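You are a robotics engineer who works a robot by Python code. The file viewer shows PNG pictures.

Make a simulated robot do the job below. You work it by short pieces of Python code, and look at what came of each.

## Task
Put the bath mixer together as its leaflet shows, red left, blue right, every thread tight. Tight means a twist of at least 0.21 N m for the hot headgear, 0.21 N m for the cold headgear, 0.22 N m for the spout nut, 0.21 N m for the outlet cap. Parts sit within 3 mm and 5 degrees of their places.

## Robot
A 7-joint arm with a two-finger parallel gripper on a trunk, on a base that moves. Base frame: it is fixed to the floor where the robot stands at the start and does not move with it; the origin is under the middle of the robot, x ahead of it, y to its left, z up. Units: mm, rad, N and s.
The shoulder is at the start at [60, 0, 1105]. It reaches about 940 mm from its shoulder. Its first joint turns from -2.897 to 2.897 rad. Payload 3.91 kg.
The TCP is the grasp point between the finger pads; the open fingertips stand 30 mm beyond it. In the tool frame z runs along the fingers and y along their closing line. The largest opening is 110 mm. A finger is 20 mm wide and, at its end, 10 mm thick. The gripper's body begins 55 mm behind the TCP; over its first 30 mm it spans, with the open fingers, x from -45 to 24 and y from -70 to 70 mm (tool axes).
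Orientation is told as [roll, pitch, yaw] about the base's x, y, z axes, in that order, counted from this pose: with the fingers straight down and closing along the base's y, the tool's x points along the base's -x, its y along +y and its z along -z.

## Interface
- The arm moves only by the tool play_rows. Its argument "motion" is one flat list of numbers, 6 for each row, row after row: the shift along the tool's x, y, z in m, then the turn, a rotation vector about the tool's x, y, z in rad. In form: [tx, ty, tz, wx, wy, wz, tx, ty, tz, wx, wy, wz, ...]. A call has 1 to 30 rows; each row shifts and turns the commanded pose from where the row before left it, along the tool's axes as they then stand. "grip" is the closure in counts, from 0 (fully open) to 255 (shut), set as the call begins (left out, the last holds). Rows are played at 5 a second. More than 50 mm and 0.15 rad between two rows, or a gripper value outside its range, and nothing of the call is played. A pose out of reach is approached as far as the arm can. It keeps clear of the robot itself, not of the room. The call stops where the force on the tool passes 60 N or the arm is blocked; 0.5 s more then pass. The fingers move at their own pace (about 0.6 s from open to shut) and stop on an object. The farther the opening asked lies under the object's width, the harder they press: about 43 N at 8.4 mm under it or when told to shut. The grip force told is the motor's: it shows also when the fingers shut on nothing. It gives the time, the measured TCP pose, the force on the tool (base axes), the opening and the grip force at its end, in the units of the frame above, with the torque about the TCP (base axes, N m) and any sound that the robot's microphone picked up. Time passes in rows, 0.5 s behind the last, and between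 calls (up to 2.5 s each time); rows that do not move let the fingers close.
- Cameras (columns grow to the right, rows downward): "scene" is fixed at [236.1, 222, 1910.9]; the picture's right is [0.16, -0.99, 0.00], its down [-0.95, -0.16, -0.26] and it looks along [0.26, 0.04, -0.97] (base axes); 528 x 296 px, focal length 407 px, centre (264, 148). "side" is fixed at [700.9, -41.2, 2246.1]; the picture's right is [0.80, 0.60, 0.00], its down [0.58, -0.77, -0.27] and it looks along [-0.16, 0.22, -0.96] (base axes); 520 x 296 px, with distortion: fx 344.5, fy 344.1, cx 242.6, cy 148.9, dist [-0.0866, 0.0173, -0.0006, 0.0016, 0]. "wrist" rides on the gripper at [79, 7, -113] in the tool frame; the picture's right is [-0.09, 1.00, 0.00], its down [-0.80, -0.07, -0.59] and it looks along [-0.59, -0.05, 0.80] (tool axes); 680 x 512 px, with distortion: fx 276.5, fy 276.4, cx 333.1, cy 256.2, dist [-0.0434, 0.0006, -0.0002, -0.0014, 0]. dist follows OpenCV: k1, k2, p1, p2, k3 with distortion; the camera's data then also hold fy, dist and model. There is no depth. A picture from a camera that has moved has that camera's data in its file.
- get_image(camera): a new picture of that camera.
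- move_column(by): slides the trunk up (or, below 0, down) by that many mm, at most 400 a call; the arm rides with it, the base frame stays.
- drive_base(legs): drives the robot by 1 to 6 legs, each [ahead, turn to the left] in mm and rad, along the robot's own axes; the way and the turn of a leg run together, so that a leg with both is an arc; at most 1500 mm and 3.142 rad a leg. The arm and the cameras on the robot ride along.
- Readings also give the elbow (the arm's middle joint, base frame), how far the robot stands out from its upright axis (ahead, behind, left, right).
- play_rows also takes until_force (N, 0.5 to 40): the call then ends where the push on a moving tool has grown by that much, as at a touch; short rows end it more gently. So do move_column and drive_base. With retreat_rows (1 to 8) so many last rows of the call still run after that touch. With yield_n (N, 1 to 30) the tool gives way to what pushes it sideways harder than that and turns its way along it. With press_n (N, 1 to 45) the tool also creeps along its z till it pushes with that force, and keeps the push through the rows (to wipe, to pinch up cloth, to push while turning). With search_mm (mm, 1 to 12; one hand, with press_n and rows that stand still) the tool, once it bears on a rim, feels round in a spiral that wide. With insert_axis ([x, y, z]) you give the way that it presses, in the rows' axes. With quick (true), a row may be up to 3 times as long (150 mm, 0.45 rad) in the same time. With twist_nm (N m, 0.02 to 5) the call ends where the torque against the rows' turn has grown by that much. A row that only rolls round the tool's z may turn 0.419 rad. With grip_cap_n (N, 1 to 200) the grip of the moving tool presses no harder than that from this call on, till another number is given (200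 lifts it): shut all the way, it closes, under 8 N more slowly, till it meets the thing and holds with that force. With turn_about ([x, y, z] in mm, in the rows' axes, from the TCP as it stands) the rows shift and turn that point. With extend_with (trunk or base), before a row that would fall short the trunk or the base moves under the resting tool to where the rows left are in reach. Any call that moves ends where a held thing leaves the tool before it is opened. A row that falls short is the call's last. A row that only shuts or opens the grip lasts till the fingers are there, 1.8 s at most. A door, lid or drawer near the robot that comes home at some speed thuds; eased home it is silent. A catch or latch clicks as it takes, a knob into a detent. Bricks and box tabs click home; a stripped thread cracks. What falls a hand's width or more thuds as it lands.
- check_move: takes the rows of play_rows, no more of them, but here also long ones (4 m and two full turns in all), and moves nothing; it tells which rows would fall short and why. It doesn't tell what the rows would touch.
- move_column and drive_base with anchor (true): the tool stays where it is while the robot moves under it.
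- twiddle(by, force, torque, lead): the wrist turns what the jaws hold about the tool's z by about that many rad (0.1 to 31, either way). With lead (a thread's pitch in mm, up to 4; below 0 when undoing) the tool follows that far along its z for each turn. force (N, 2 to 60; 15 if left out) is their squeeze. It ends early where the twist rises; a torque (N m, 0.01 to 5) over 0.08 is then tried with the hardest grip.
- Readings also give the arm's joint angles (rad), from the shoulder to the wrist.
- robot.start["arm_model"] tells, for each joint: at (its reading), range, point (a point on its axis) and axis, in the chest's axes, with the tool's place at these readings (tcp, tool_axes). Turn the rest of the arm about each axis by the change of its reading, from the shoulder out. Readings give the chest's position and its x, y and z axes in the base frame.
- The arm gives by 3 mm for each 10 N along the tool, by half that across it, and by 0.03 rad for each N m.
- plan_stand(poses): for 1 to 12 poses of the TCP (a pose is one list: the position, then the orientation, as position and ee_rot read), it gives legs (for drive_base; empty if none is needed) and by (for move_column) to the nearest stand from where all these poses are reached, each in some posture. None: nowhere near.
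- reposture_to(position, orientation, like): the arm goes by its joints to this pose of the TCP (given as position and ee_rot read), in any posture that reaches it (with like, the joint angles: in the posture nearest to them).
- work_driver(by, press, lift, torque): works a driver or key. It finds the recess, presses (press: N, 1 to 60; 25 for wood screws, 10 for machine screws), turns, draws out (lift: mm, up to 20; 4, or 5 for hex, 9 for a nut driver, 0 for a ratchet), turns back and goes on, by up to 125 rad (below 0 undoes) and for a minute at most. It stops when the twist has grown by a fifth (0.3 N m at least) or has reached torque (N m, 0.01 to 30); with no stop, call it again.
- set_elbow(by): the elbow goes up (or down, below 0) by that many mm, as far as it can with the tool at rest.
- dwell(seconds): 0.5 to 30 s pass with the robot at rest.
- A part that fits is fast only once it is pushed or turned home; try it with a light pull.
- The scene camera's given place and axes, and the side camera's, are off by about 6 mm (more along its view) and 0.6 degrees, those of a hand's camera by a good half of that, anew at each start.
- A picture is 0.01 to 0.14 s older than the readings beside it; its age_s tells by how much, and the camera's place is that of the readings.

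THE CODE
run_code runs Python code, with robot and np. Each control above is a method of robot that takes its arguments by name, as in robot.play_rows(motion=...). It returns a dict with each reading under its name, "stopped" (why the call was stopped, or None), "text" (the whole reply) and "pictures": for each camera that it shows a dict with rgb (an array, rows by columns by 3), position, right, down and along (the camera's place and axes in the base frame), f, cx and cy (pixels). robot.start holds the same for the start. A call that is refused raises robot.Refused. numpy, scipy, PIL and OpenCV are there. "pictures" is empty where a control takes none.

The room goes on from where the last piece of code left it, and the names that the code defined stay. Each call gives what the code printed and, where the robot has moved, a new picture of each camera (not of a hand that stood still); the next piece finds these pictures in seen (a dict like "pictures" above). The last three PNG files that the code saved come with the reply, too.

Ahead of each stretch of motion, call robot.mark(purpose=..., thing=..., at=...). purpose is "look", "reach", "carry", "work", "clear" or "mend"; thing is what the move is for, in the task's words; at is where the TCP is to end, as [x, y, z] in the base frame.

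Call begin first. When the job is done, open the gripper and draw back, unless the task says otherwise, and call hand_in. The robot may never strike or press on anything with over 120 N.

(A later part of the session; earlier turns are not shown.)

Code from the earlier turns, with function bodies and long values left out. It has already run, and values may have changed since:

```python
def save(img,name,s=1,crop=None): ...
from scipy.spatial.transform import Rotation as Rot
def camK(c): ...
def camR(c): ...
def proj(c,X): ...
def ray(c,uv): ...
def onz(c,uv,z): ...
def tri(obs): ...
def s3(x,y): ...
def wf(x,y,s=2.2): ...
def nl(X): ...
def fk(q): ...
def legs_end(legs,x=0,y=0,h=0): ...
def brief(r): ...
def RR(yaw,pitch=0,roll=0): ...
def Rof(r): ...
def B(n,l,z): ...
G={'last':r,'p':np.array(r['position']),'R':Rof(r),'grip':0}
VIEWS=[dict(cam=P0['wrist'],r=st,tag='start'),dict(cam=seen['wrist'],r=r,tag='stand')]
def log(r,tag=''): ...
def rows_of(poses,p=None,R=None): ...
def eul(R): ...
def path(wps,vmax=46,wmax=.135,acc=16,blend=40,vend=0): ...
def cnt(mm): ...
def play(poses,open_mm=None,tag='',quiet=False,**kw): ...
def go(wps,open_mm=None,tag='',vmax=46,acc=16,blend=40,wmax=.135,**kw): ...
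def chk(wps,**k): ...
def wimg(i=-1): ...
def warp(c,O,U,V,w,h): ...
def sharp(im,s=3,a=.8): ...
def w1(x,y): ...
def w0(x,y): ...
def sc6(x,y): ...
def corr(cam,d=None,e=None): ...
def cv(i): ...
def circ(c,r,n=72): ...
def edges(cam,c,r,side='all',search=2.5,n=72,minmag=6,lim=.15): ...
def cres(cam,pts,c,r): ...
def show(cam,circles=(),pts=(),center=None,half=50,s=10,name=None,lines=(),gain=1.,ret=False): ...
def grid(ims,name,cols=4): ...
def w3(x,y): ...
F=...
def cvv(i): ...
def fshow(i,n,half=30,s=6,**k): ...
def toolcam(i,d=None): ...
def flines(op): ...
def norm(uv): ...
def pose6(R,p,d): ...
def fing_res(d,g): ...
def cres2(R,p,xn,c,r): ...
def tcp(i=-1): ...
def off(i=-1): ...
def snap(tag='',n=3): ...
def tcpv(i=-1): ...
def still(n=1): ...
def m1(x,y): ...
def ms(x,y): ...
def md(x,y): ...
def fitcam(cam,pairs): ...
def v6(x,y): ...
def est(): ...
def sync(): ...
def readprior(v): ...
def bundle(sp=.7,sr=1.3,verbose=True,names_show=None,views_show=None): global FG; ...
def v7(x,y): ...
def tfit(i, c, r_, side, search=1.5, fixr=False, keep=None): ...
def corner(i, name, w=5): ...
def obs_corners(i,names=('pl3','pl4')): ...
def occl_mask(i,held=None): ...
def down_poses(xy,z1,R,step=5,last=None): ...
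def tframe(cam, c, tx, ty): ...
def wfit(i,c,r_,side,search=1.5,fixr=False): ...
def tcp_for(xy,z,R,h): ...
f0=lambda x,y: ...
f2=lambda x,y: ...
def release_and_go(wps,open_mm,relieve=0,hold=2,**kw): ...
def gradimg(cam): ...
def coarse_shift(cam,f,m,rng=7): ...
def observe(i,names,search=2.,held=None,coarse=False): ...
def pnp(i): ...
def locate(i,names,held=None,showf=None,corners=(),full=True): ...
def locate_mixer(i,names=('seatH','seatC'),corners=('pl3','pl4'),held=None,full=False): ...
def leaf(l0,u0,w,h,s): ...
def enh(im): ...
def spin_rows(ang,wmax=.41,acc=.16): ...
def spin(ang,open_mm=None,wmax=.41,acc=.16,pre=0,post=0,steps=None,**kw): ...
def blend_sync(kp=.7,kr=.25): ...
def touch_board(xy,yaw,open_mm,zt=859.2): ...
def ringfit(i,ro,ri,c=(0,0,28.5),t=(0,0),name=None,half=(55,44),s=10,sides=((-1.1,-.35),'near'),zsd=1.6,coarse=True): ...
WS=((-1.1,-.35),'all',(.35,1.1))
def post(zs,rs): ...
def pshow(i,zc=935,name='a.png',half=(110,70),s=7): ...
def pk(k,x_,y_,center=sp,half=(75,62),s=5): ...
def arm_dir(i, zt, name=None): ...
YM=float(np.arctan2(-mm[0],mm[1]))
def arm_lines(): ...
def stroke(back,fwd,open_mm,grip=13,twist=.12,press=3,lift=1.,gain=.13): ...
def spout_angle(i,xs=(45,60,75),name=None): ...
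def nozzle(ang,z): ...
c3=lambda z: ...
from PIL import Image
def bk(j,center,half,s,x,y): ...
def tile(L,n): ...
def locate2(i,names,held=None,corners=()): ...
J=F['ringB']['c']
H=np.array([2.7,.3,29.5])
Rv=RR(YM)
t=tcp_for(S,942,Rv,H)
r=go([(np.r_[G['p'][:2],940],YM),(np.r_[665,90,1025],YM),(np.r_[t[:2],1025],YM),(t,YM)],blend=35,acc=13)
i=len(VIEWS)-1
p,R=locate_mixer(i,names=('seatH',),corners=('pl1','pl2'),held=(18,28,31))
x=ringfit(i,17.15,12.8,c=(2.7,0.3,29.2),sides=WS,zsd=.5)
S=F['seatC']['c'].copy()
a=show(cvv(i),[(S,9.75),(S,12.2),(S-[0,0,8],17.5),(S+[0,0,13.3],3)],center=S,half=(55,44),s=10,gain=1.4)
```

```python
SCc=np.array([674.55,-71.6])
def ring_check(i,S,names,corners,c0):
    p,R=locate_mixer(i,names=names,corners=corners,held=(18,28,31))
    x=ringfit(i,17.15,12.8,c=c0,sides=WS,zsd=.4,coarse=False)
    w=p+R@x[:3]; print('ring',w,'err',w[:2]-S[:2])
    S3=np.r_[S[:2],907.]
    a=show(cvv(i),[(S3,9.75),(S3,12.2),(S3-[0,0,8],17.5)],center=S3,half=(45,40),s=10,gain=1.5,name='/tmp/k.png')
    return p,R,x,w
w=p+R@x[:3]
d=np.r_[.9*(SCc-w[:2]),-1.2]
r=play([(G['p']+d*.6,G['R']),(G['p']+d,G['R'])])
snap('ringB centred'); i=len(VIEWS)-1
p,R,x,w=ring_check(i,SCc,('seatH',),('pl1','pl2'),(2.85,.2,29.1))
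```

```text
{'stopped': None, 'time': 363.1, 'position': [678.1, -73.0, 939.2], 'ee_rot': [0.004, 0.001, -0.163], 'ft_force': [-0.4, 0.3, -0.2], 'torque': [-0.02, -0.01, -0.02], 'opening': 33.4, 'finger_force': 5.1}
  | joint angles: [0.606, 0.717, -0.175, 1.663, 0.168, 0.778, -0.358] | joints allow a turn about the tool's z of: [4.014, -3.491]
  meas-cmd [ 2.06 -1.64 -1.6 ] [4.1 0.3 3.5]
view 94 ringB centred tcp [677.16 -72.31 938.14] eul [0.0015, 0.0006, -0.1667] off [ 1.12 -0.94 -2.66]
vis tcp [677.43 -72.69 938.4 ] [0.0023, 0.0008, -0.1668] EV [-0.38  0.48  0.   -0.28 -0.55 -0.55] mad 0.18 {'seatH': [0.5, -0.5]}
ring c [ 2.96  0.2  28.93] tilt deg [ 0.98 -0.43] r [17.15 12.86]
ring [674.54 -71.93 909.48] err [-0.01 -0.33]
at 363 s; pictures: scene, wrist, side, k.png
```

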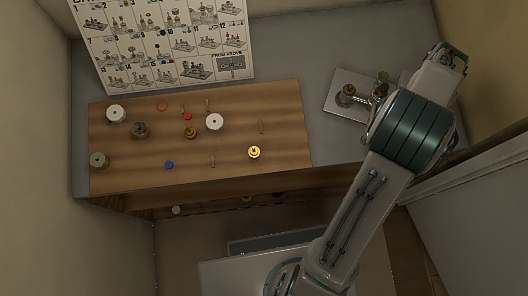

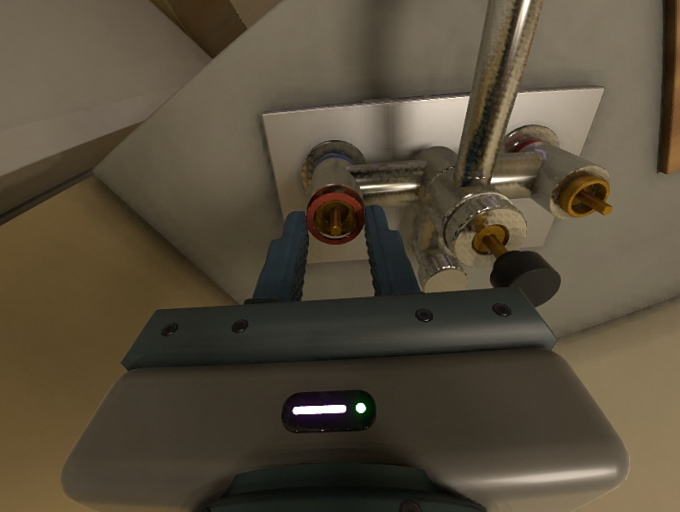

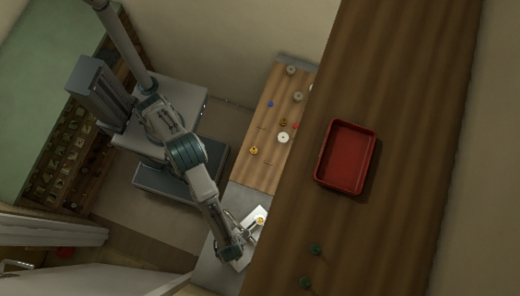

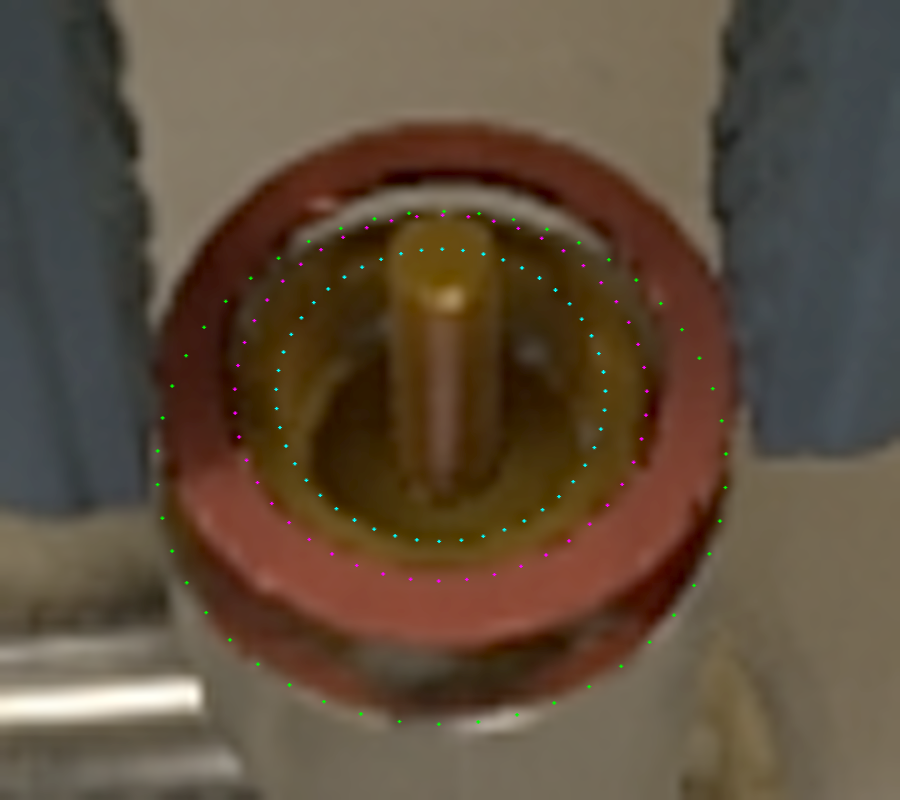

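```python
P0=G['p']+[0,.15,0]
r=play([(P0-[0,0,d_],G['R']) for d_ in (1.5,3.2,5,7,8.6)])
snap('ringB down'); i=len(VIEWS)-1
p,R,x,w=ring_check(i,SCc,('seatH',),('pl1','pl2'),(2.85,.2,29.1))
```

```text
{'stopped': None, 'time': 364.2, 'position': [675.8, -72.2, 932.2], 'ee_rot': [0.004, -0.001, -0.163], 'ft_force': [2.1, -0.5, -0.5], 'torque': [0.03, -0.08, 0.02], 'opening': 33.4, 'finger_force': 5.2}
  | joint angles: [0.609, 0.726, -0.171, 1.672, 0.171, 0.759, -0.361] | joints allow a turn about the tool's z of: [4.014, -3.491]
  meas-cmd [-0.24 -0.99  0.  ] [ 3.8 -1.6  3.5]
view 95 ringB down tcp [675.7  -73.82 931.12] eul [0.0038, 0.0006, -0.1664] off [-0.33 -2.61 -1.08]
vis tcp [676.08 -73.   931.15] [0.0038, -0.0005, -0.1665] EV [ 0.9  -0.01  0.07  1.08  0.09 -0.15] mad 0.19 {'seatH': [0.0, -0.5]}
ring c [ 2.78  0.39 28.95] tilt deg [ 1.96 -2.85] r [17.23 12.79]
ring [673.44 -72.05 902.2 ] err [-1.11 -0.45]
at 364 s; pictures: scene, wrist, side, k.png
```

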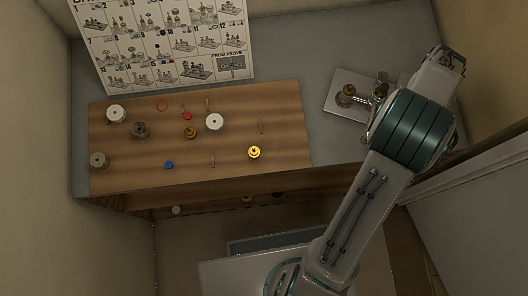

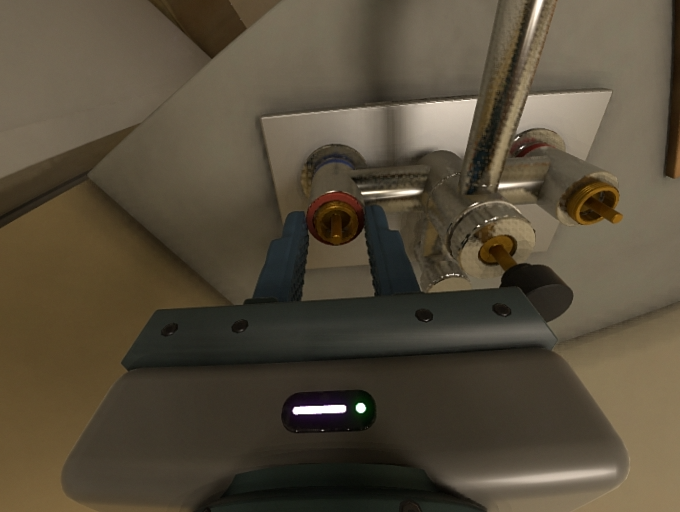

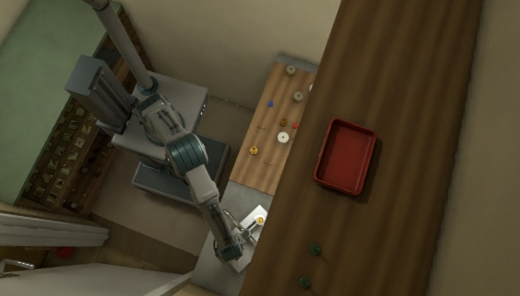

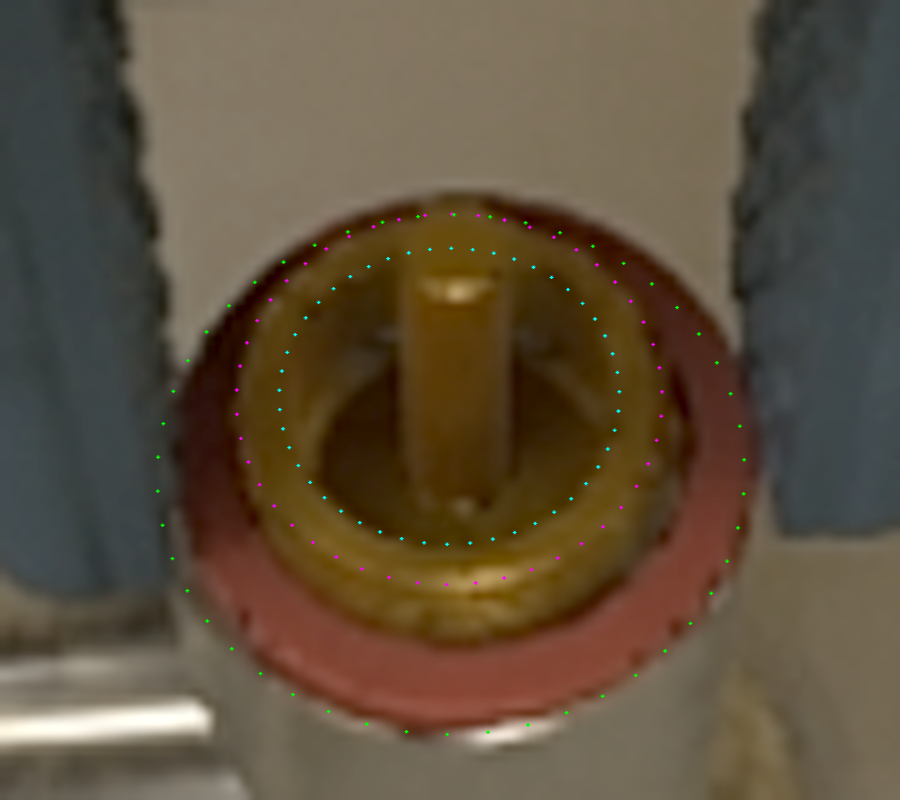

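```python
robot.mark(purpose='carry',thing='first red fibre ring, onto the cold seat',at=[677,-72,930])
r=play([(G['p']+[.7,.3,-1.6],G['R'])])
J=F['ringA']['c']
robot.mark(purpose='reach',thing='second red fibre ring',at=[float(J[0]),float(J[1]),859.])
G['p']=G['p']+[.3,-.8,-1.]
G['R']=Rot.from_rotvec([.002,0,0]).as_matrix()@G['R']
r=release_and_go([(np.r_[G['p'][:2],1025],YM),(np.r_[662,80,1025],YM),(np.r_[J[:2],950],.05),(np.r_[J[:2],884],.05)],44,hold=2,blend=30)
snap('ringA hover'); i=len(VIEWS)-1
p,R=locate(i,['ringA','red','shroudB'],showf=['ringA'])
fshow(i,'ringA',half=45,s=9,gain=1.3,name='/tmp/j.png');
```

```text
{'stopped': None, 'time': 364.7, 'position': [677.0, -73.3, 931.1], 'ee_rot': [0.004, -0.001, -0.165], 'ft_force': [0.3, -1.1, 3.3], 'torque': [-0.07, 0.01, 0.0], 'opening': 33.4, 'finger_force': 4.5}
  | joint angles: [0.607, 0.73, -0.171, 1.672, 0.169, 0.756, -0.36] | joints allow a turn about the tool's z of: [4.014, -3.491]
  meas-cmd [ 0.26 -2.39  0.5 ] [ 3.8 -1.6  1.5]
{'stopped': None, 'time': 370.1, 'position': [599.5, 580.2, 882.4], 'ee_rot': [0.001, 0.002, 0.051], 'ft_force': [0.2, -0.5, -0.5], 'torque': [0.0, 0.03, 0.02], 'opening': 44.2, 'finger_force': 0.1}
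  | joint angles: [-0.492, 0.948, -0.037, 1.365, 0.042, 0.831, 0.726] | joints allow a turn about the tool's z of: [2.793, -4.363]
  meas-cmd [-1.   0.6 -1.6] [0.9 2.  1. ]
view 96 ringA hover tcp [597.67 580.42 883.03] eul [0.0001, 0.0009, 0.052] off [-2.83  0.81 -0.97]
vis tcp [598.66 579.38 882.56] [0.0009, 0.0012, 0.0515] EV [-1.05  0.61  0.99 -0.38 -0.33 -0.78] mad 0.33 {'ringA': [1.5, -1.0], 'red': [1.0, -0.5], 'shroudB': [3.0, -0.5]}
  ringA [600.41 579.63 830.17] [17.23 12.81] +- [0.21 0.17 0.34] in tool [-1.82  0.12 52.39]
at 370 s; pictures: scene, wrist, side, j.png
```

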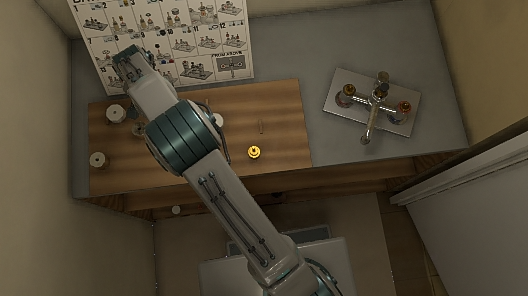

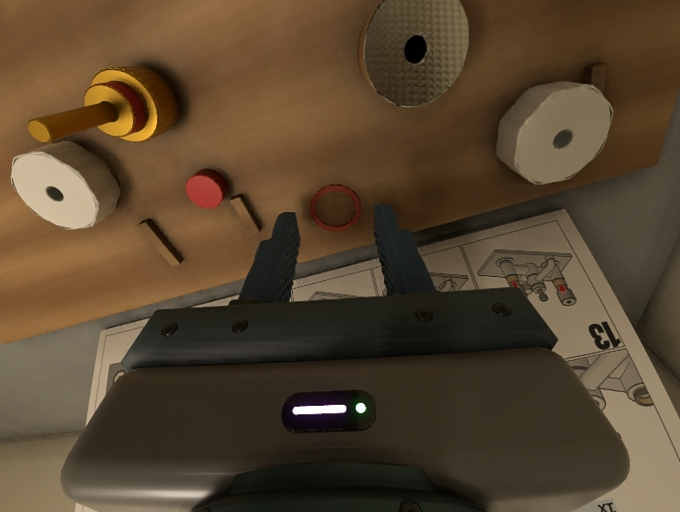

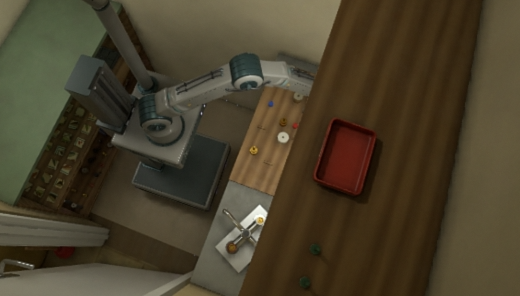

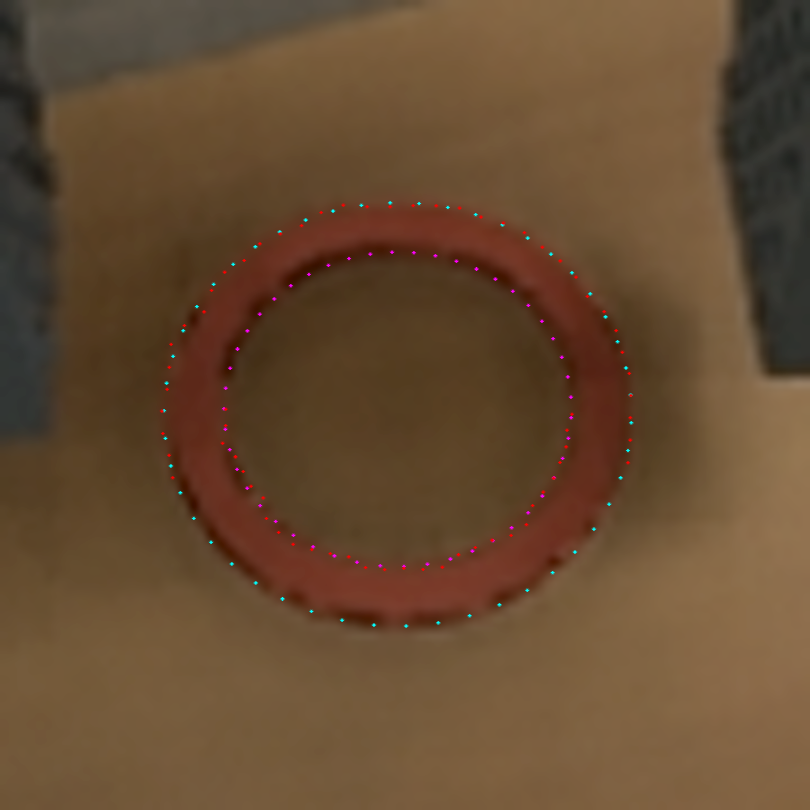

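```python
G['p']=G['p']+.7*(p-G['p'])
J=F['ringA']['c']
r=touch_board(J[:2]+[.5,0],.05,40)
snap('ringA touch'); i=len(VIEWS)-1
p,R=locate2(i,['ringA','red','shroudB'])
d=R.T@(J-p)
if abs(d[1])<2.5 and r['stopped']:
    r=robot.play_rows(motion=[0.]*6,grip=255,grip_cap_n=5); log(r); brief(r)
    snap('ringA shut'); i=len(VIEWS)-1
    x=ringfit(i,17.15,12.8,c=(d[0],0,29.1),sides=WS,zsd=.5,name='/tmp/j.png')
```

```text
{'stopped': "stopped in row 10: the force on the tool changed by as much as was asked; the commanded pose now lies on the row's line, as far along as the tool got", 'time': 372.5, 'position': [600.8, 578.6, 858.8], 'ee_rot': [0.001, 0.002, 0.051], 'ft_force': [-0.7, -0.1, 0.7], 'torque': [0.03, 0.0, 0.0], 'opening': 39.8, 'finger_force': 0.0}
  | joint angles: [-0.489, 0.988, -0.035, 1.36, 0.044, 0.796, 0.723] | joints allow a turn about the tool's z of: [2.793, -4.363] | stopped in row 10: the force on the tool changed by as much as was asked; the commanded pose now lies on the row's line, as far along as the tool got
  meas-cmd [-0.11 -1.03  4.6 ] [0.9 2.  1. ]
view 97 ringA touch tcp [601.05 578.91 860.06] eul [0.0003, -0.0007, 0.0515] off [ 0.14 -0.73  1.26]
vis tcp [600.31 578.55 859.23] [0.0004, 0.0028, 0.0477] mad 0.48 in tool [-0.24  1.07 29.06]
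{'stopped': None, 'time': 373.5, 'position': [599.8, 578.9, 860.2], 'ee_rot': [0.001, 0.002, 0.051], 'ft_force': [-0.1, 0.4, 0.9], 'torque': [0.0, 0.01, -0.02], 'opening': 32.8, 'finger_force': 8.4}
  | mean force: [-0.03, 0.2, 0.57] | joint angles: [-0.489, 0.99, -0.035, 1.354, 0.044, 0.799, 0.721] | joints allow a turn about the tool's z of: [2.793, -4.363]
view 98 ringA shut tcp [601.35 578.92 859.02] eul [-0.0027, 0.0012, 0.0523] off [ 0.44 -0.71  0.22]
ring c [ 1.97  0.31 27.23] tilt deg [ 0.38 -0.61] r [17.16 13.27]
at 374 s; pictures: scene, wrist, side, j.png
```

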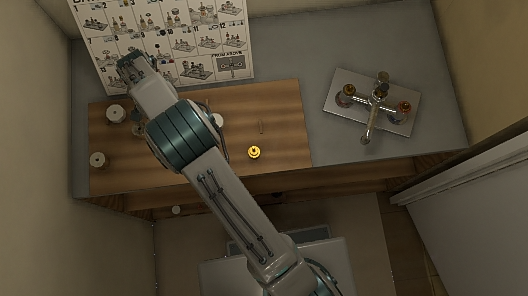

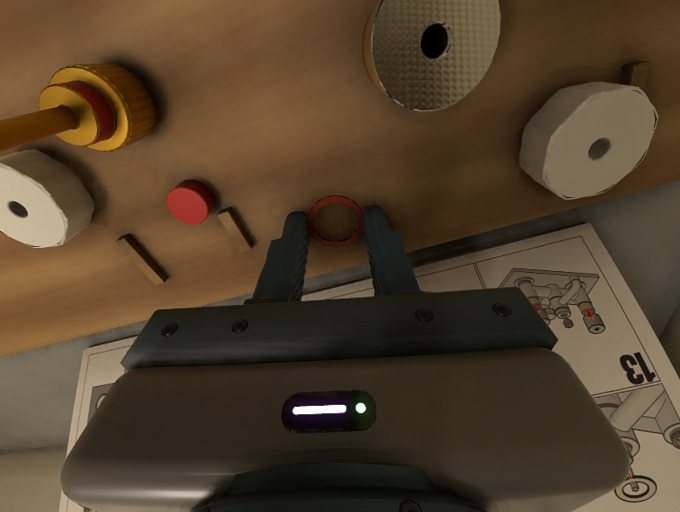

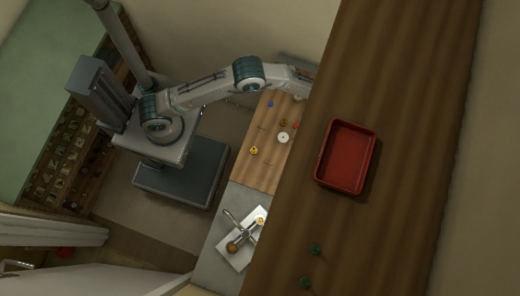

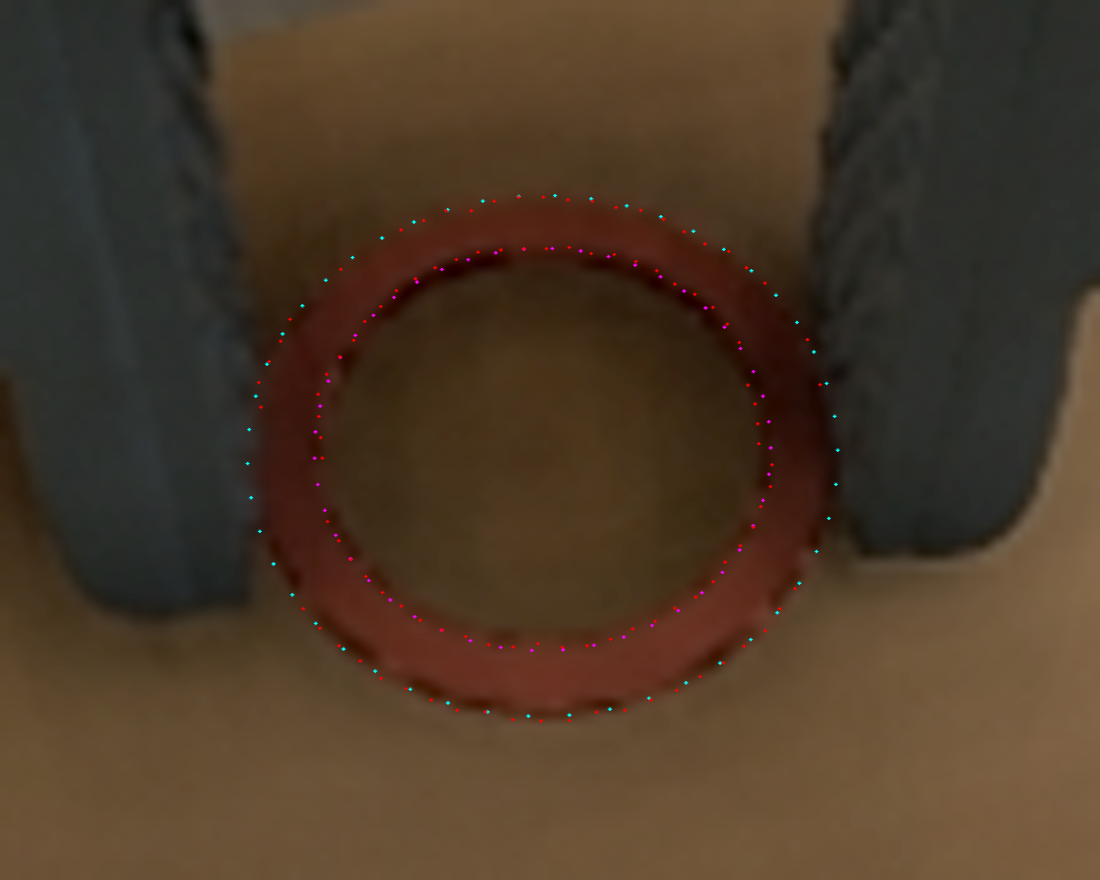

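```python
G['p']=np.array([600.5,579.0,859.0])
H=np.array([1.0,.2,29.1])
SHc=F['seatH']['c'][:2].copy()
robot.mark(purpose='carry',thing='second red fibre ring, onto the hot seat',at=[float(SHc[0]),float(SHc[1]),929.])
Rv=RR(YM); t=tcp_for(SHc,940.5,Rv,H)
r=go([(np.r_[G['p'][:2],950],.05),(np.r_[t[:2],990],YM),(t,YM)],blend=28,acc=13)
snap('ringA over'); i=len(VIEWS)-1
p,R,x,w=ring_check(i,SHc,('seatC',),('pl1','pl2'),(1.,.2,29.1))
a=Image.open('/tmp/k.png'); b=show(cvv(i),center=F['seatC']['c'],half=(45,40),s=10,gain=1.4)
Image.fromarray(np.hstack([np.array(a),b])).save('/tmp/k.png'); Image.fromarray(G['im']).save('/tmp/j.png')
```

```text
{'stopped': None, 'time': 377.6, 'position': [701.5, 76.3, 942.8], 'ee_rot': [-0.004, -0.001, -0.164], 'ft_force': [-0.2, -0.2, 0.1], 'torque': [-0.02, -0.01, 0.01], 'opening': 32.8, 'finger_force': 8.2}
  | joint angles: [0.356, 0.675, -0.127, 1.723, 0.113, 0.747, -0.04] | joints allow a turn about the tool's z of: [3.665, -3.84]
  meas-cmd [1.11 0.57 2.3 ] [-4.1 -0.3  2.5]
view 99 ringA over tcp [701.98  75.89 942.77] eul [-0.0036, -0.0043, -0.1632] off [1.59 0.16 2.27]
vis tcp [701.64  75.92 942.62] [-0.0038, -0.0038, -0.1631] EV [-0.04 -0.28 -0.08 -0.55  0.12  0.16] mad 0.26 {'seatC': [0.5, 0.0]}
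ring c [ 1.16  0.24 29.02] tilt deg [ 0.9  -0.62] r [17.15 12.81]
ring [700.62  76.22 913.6 ] err [1.19 0.13]
at 378 s; pictures: scene, wrist, side, k.png, j.png
```

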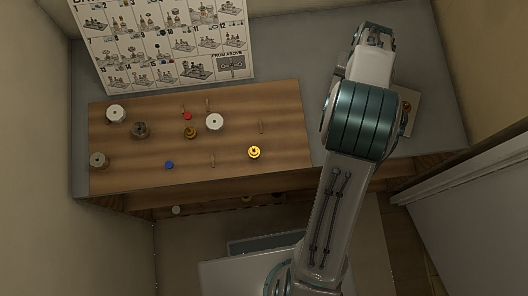

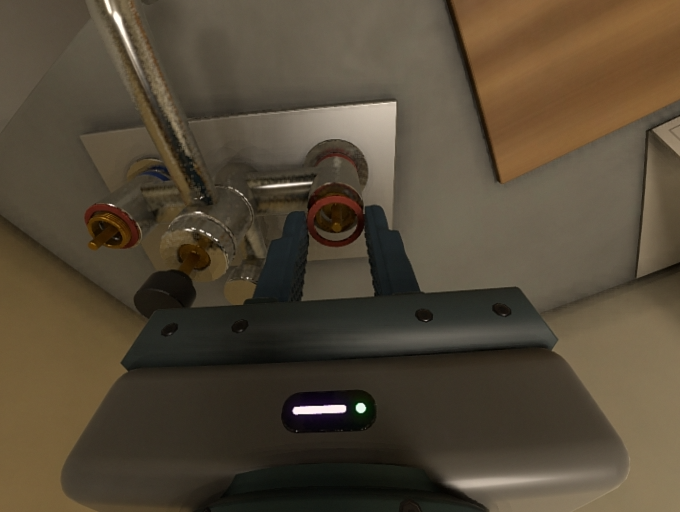

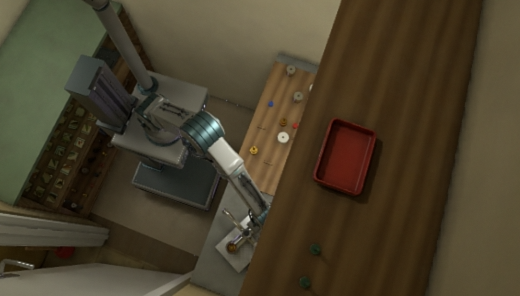

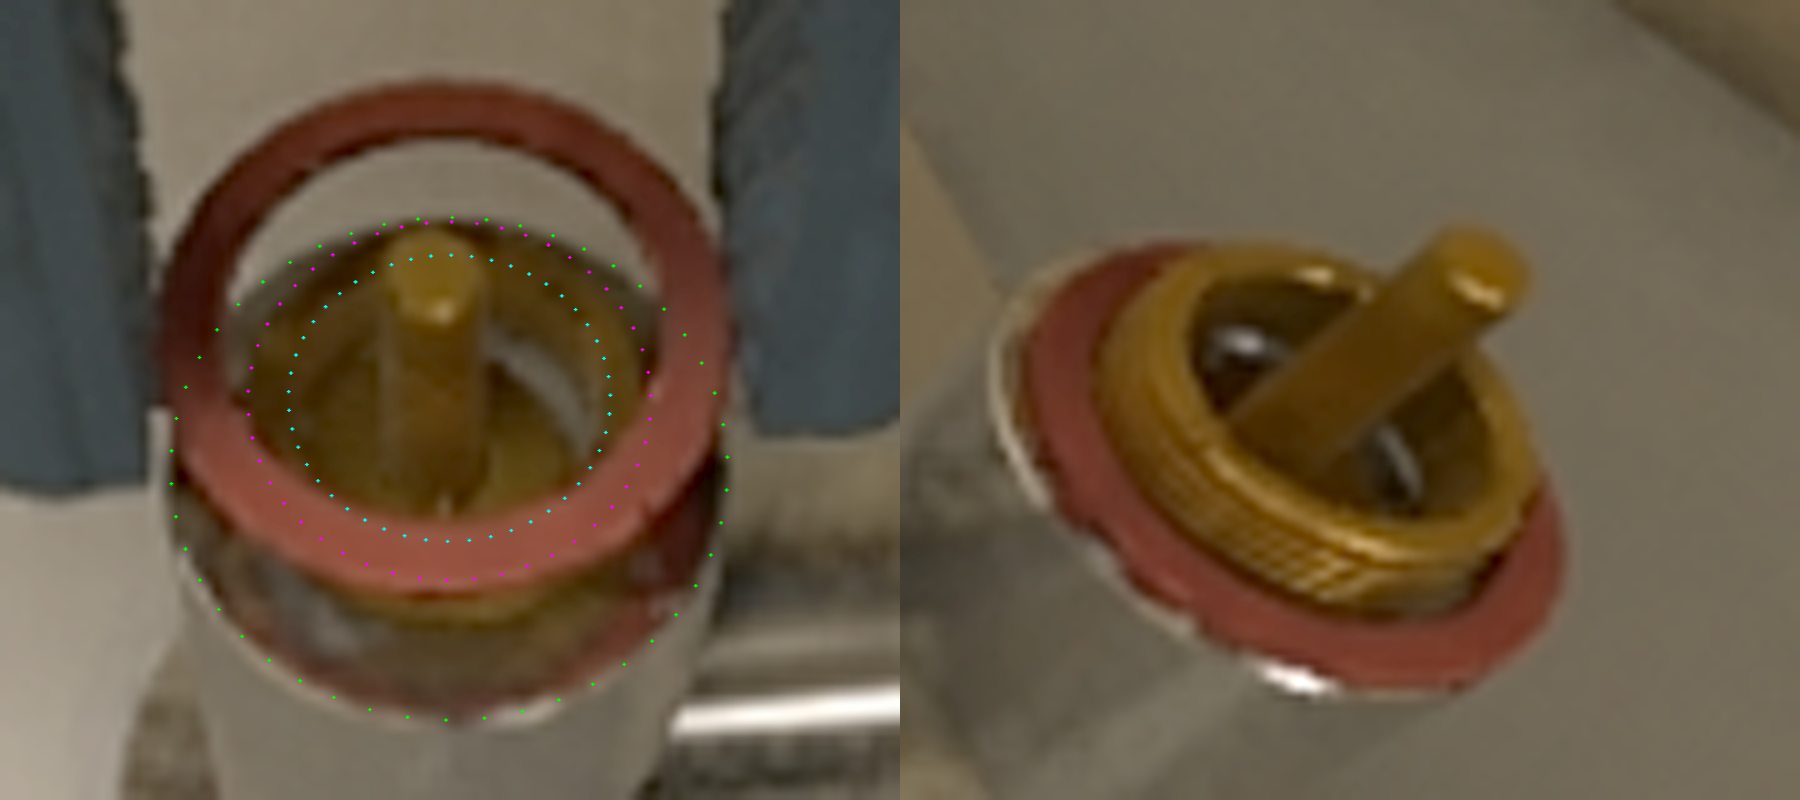

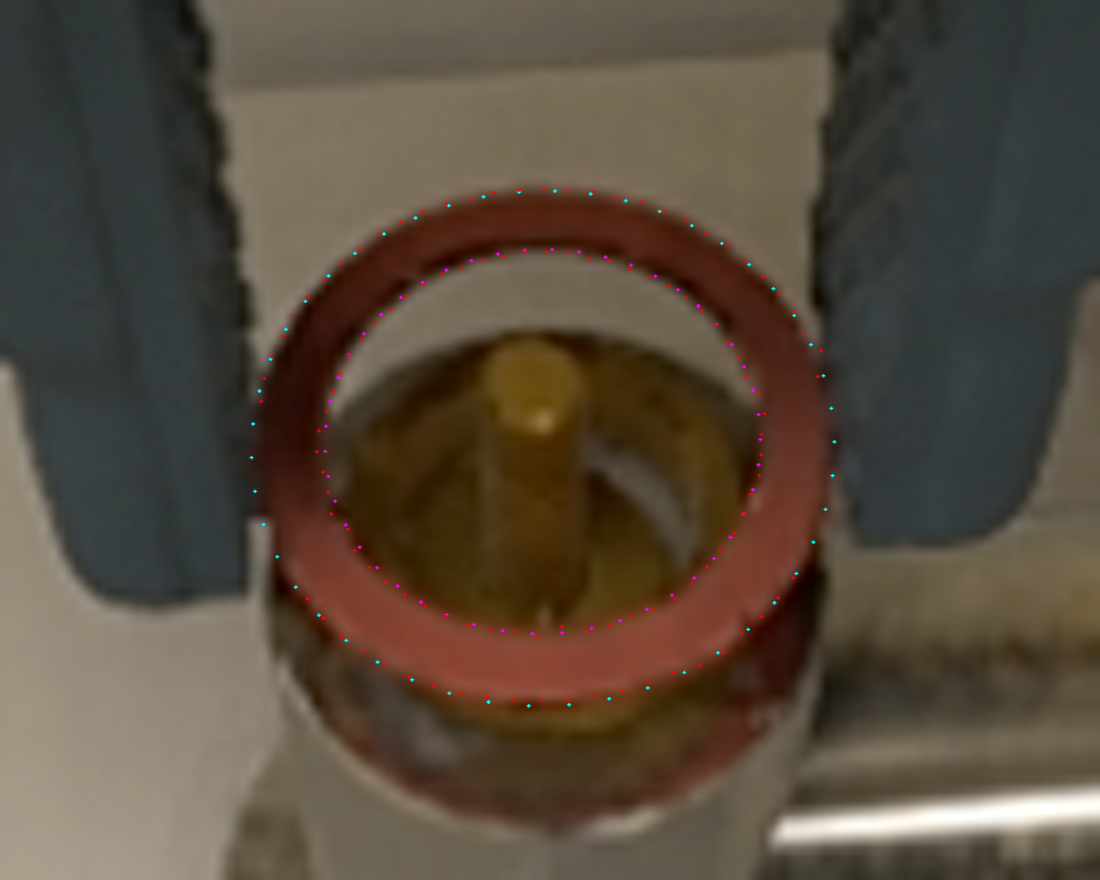

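```python
SHc=np.array([699.45,76.25])
d=np.r_[.8*(SHc-w[:2]),-4.2]
r=play([(G['p']+d*.6,G['R']),(G['p']+d,G['R'])])
snap('ringA centred'); i=len(VIEWS)-1
p,R,x,w=ring_check(i,SHc,('seatC',),('pl1','pl2'),(1.1,.2,29.1))
if np.linalg.norm(w[:2]-SHc)<.75:
    P0=G['p']+np.r_[.7*(SHc-w[:2]),0]; D=w[2]-901.0
    r=play([(P0-[0,0,D*f_],G['R']) for f_ in (.17,.37,.6,.82,1.)])
    snap('ringA down'); i=len(VIEWS)-1
    p,R,x,w=ring_check(i,SHc,('seatC',),('pl1','pl2'),(1.1,.2,29.1))
```

```text
{'stopped': None, 'time': 378.3, 'position': [700.8, 76.0, 938.3], 'ee_rot': [-0.004, -0.001, -0.164], 'ft_force': [-0.6, -0.6, -0.5], 'torque': [0.02, 0.03, 0.01], 'opening': 32.8, 'finger_force': 8.3}
  | joint angles: [0.356, 0.682, -0.126, 1.726, 0.113, 0.737, -0.042] | joints allow a turn about the tool's z of: [3.665, -3.84]
  meas-cmd [1.35 0.24 2.  ] [-4.1 -0.3  2.5]
view 100 ringA centred tcp [701.1   75.54 937.48] eul [-0.0025, -0.0045, -0.1641] off [ 1.66 -0.22  1.18]
vis tcp [700.79  75.72 937.89] [-0.0035, -0.0037, -0.1629] EV [ 0.11  0.07 -0.54 -0.77  0.06  1.59] mad 0.24 {'seatC': [0.5, -0.5]}
ring c [ 1.11  0.18 29.13] tilt deg [ 0.83 -1.02] r [17.13 12.82]
ring [699.81  75.97 908.75] err [ 0.36 -0.28]
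{'stopped': None, 'time': 379.7, 'position': [700.5, 75.5, 932.1], 'ee_rot': [-0.004, -0.001, -0.164], 'ft_force': [-0.3, -0.5, -0.1], 'torque': [0.0, 0.0, 0.01], 'opening': 32.8, 'finger_force': 8.3}
  | joint angles: [0.356, 0.695, -0.124, 1.731, 0.115, 0.719, -0.042] | joints allow a turn about the tool's z of: [3.665, -3.84]
  meas-cmd [ 1.3  -0.46  3.55] [-4.1 -0.3  2.5]
view 101 ringA down tcp [700.54  76.02 929.06] eul [-0.0029, -0.0042, -0.1653] off [1.34 0.06 0.51]
vis tcp [700.32  76.6  930.47] [-0.0032, -0.0035, -0.1636] EV [ 0.41  0.65 -1.35 -0.71 -0.7   1.56] mad 0.28 {'seatC': [-0.5, -0.5]}
ring c [ 1.89  0.04 28.13] tilt deg [-0.74 -2.01] r [17.17 12.8 ]
ring [698.55  76.85 902.33] err [-0.9  0.6]
at 380 s; pictures: scene, wrist, side, k.png
```

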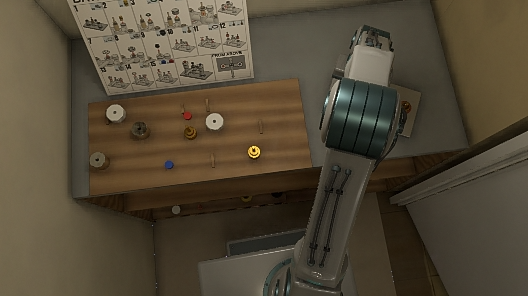

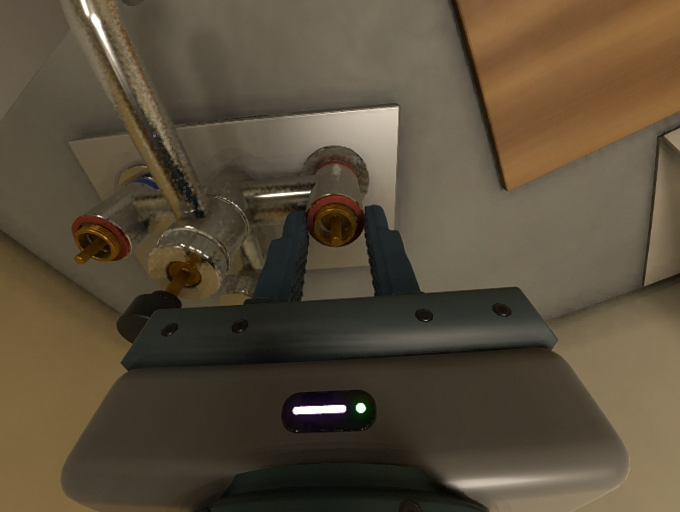

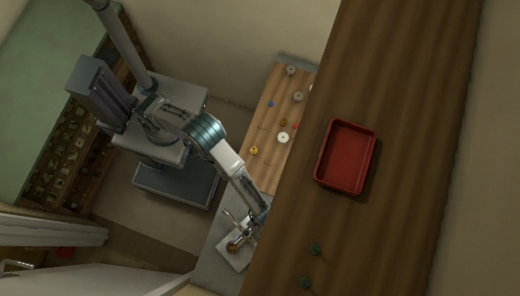

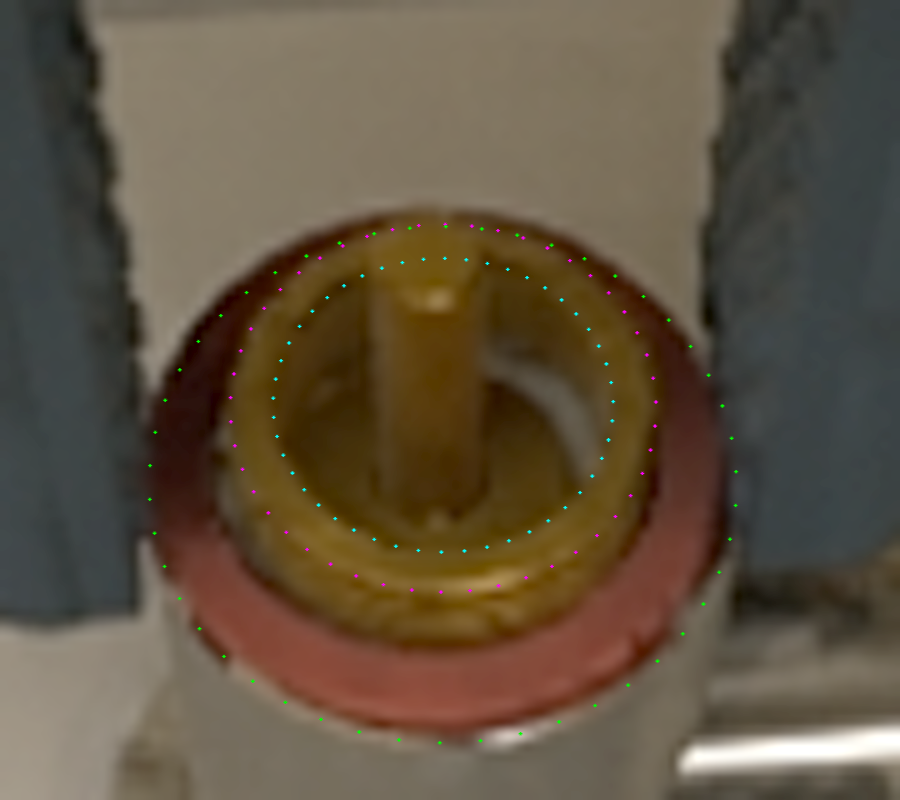

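```python
def views_of(X,dmax=330,vmax=300):
    out=[]
    for j in range(len(VIEWS)):
        c=cvv(j); u=proj(c,[X])[0]; d=np.array(X)-c['position']
        if 25<u[0]<655 and 20<u[1]<vmax and np.linalg.norm(d)<dmax and d@c['along']/np.linalg.norm(d)>.55: out.append(j)
    return out
print(views_of([532,481,860]),views_of([507,301,860]))
HH=[532,481,860.]
js=[21,75,80,81,96,32]
Image.fromarray(tile([show(cvv(j),center=HH,half=80,s=3,gain=1.4) for j in js],3)).save('/tmp/j.png')
```

```text
[3, 75, 76, 80, 81, 82, 96, 97, 98] [32, 40, 41, 52, 53, 80]
at 380 s; pictures: j.png
```

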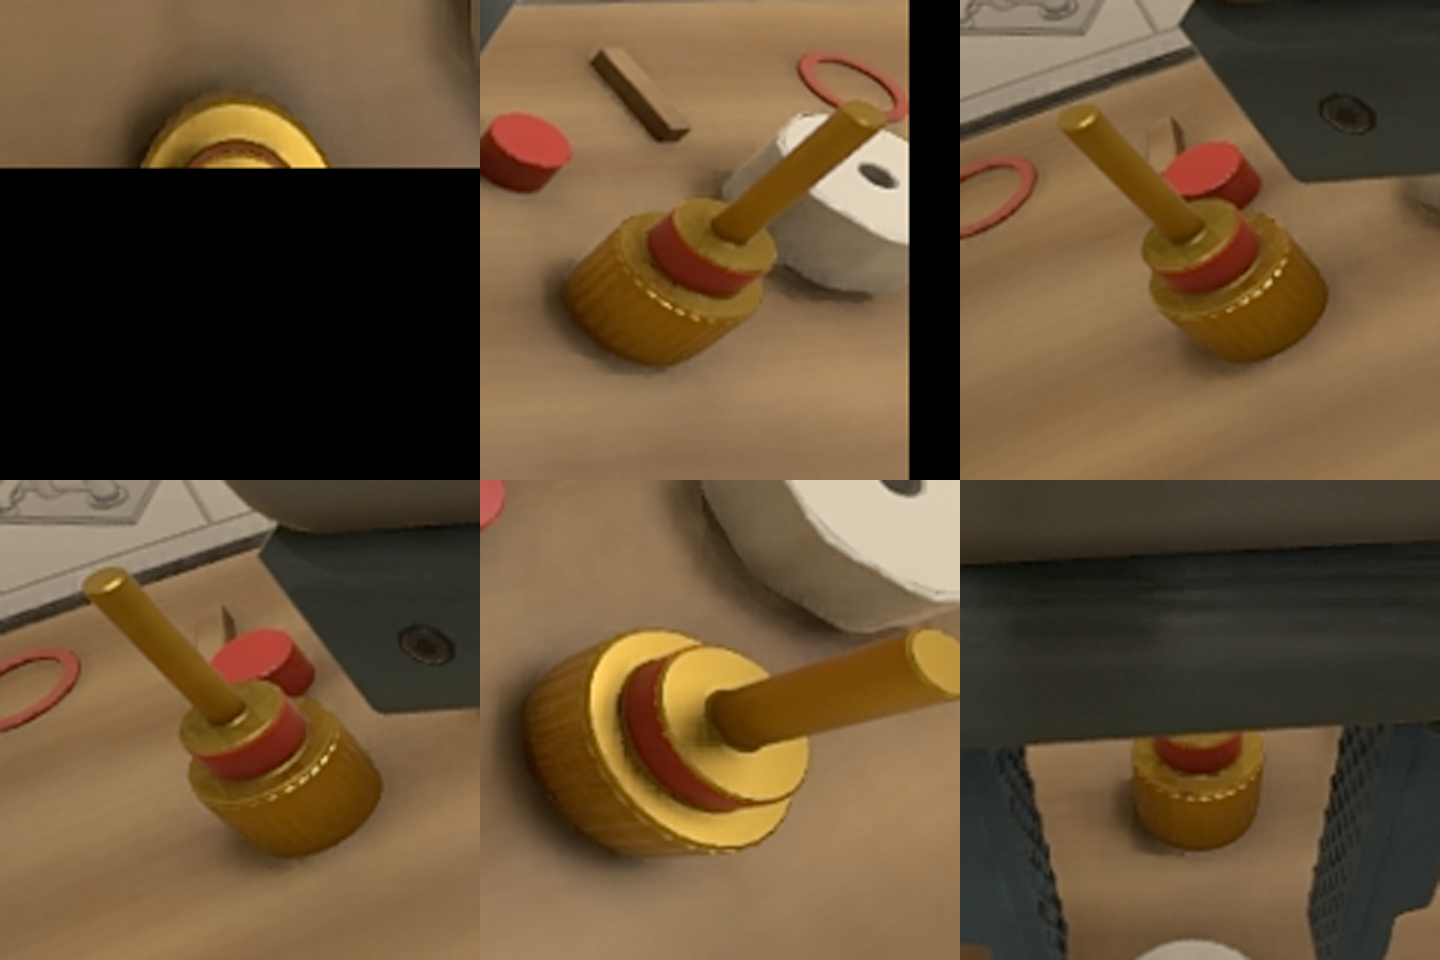

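```python
top={75:(862-480,114),80:(1081-960,119),81:(105,582-480),96:(935-480,663-480)}
X=tri([(cvv(j),bk(j,HH,80,3,*q)) for j,q in top.items()]); print(X)
mid={75:(725-480,233),80:(1188-960,236),81:(228,718-480),96:(735-480,724-480)}
Y=tri([(cvv(j),bk(j,HH,80,3,*q)) for j,q in mid.items()]); print(Y)
c=X[0]
F['hgHt']=dict(c=c.copy(),r=[3.9],sides=['all'])
F['hgHm']=dict(c=np.r_[c[:2],Y[0][2]],r=[10.8],sides=['all'])
F['hgH']=dict(c=np.r_[c[:2],849.],r=[17.],sides=['near'])
F['hgHb']=dict(c=np.r_[c[:2],829.3],r=[17.],sides=['near'])
L=[show(cvv(j),[(F[n]['c'],F[n]['r'][0]) for n in ('hgHt','hgHm','hgH','hgHb')],center=HH,half=80,s=3,gain=1.4) for j in (75,81,96)]
HC=[507,301,860.]
L+=[show(cvv(j),center=HC,half=80,s=3,gain=1.4) for j in (32,40,41,52,53,85)]
Image.fromarray(tile(L,3)).save('/tmp/j.png')
```

```text
(array([531.3 , 481.35, 899.09]), [array([-0.3, -0.3]), array([ 0., -0.]), array([0.1, 0.6]), array([ 1. , -0.2])])
(array([530.54, 481.4 , 862.64]), [array([-0.3, -0.7]), array([-0.2,  0.3]), array([0.2, 1.1]), array([ 1.2, -0.9])])
at 380 s; pictures: j.png
```

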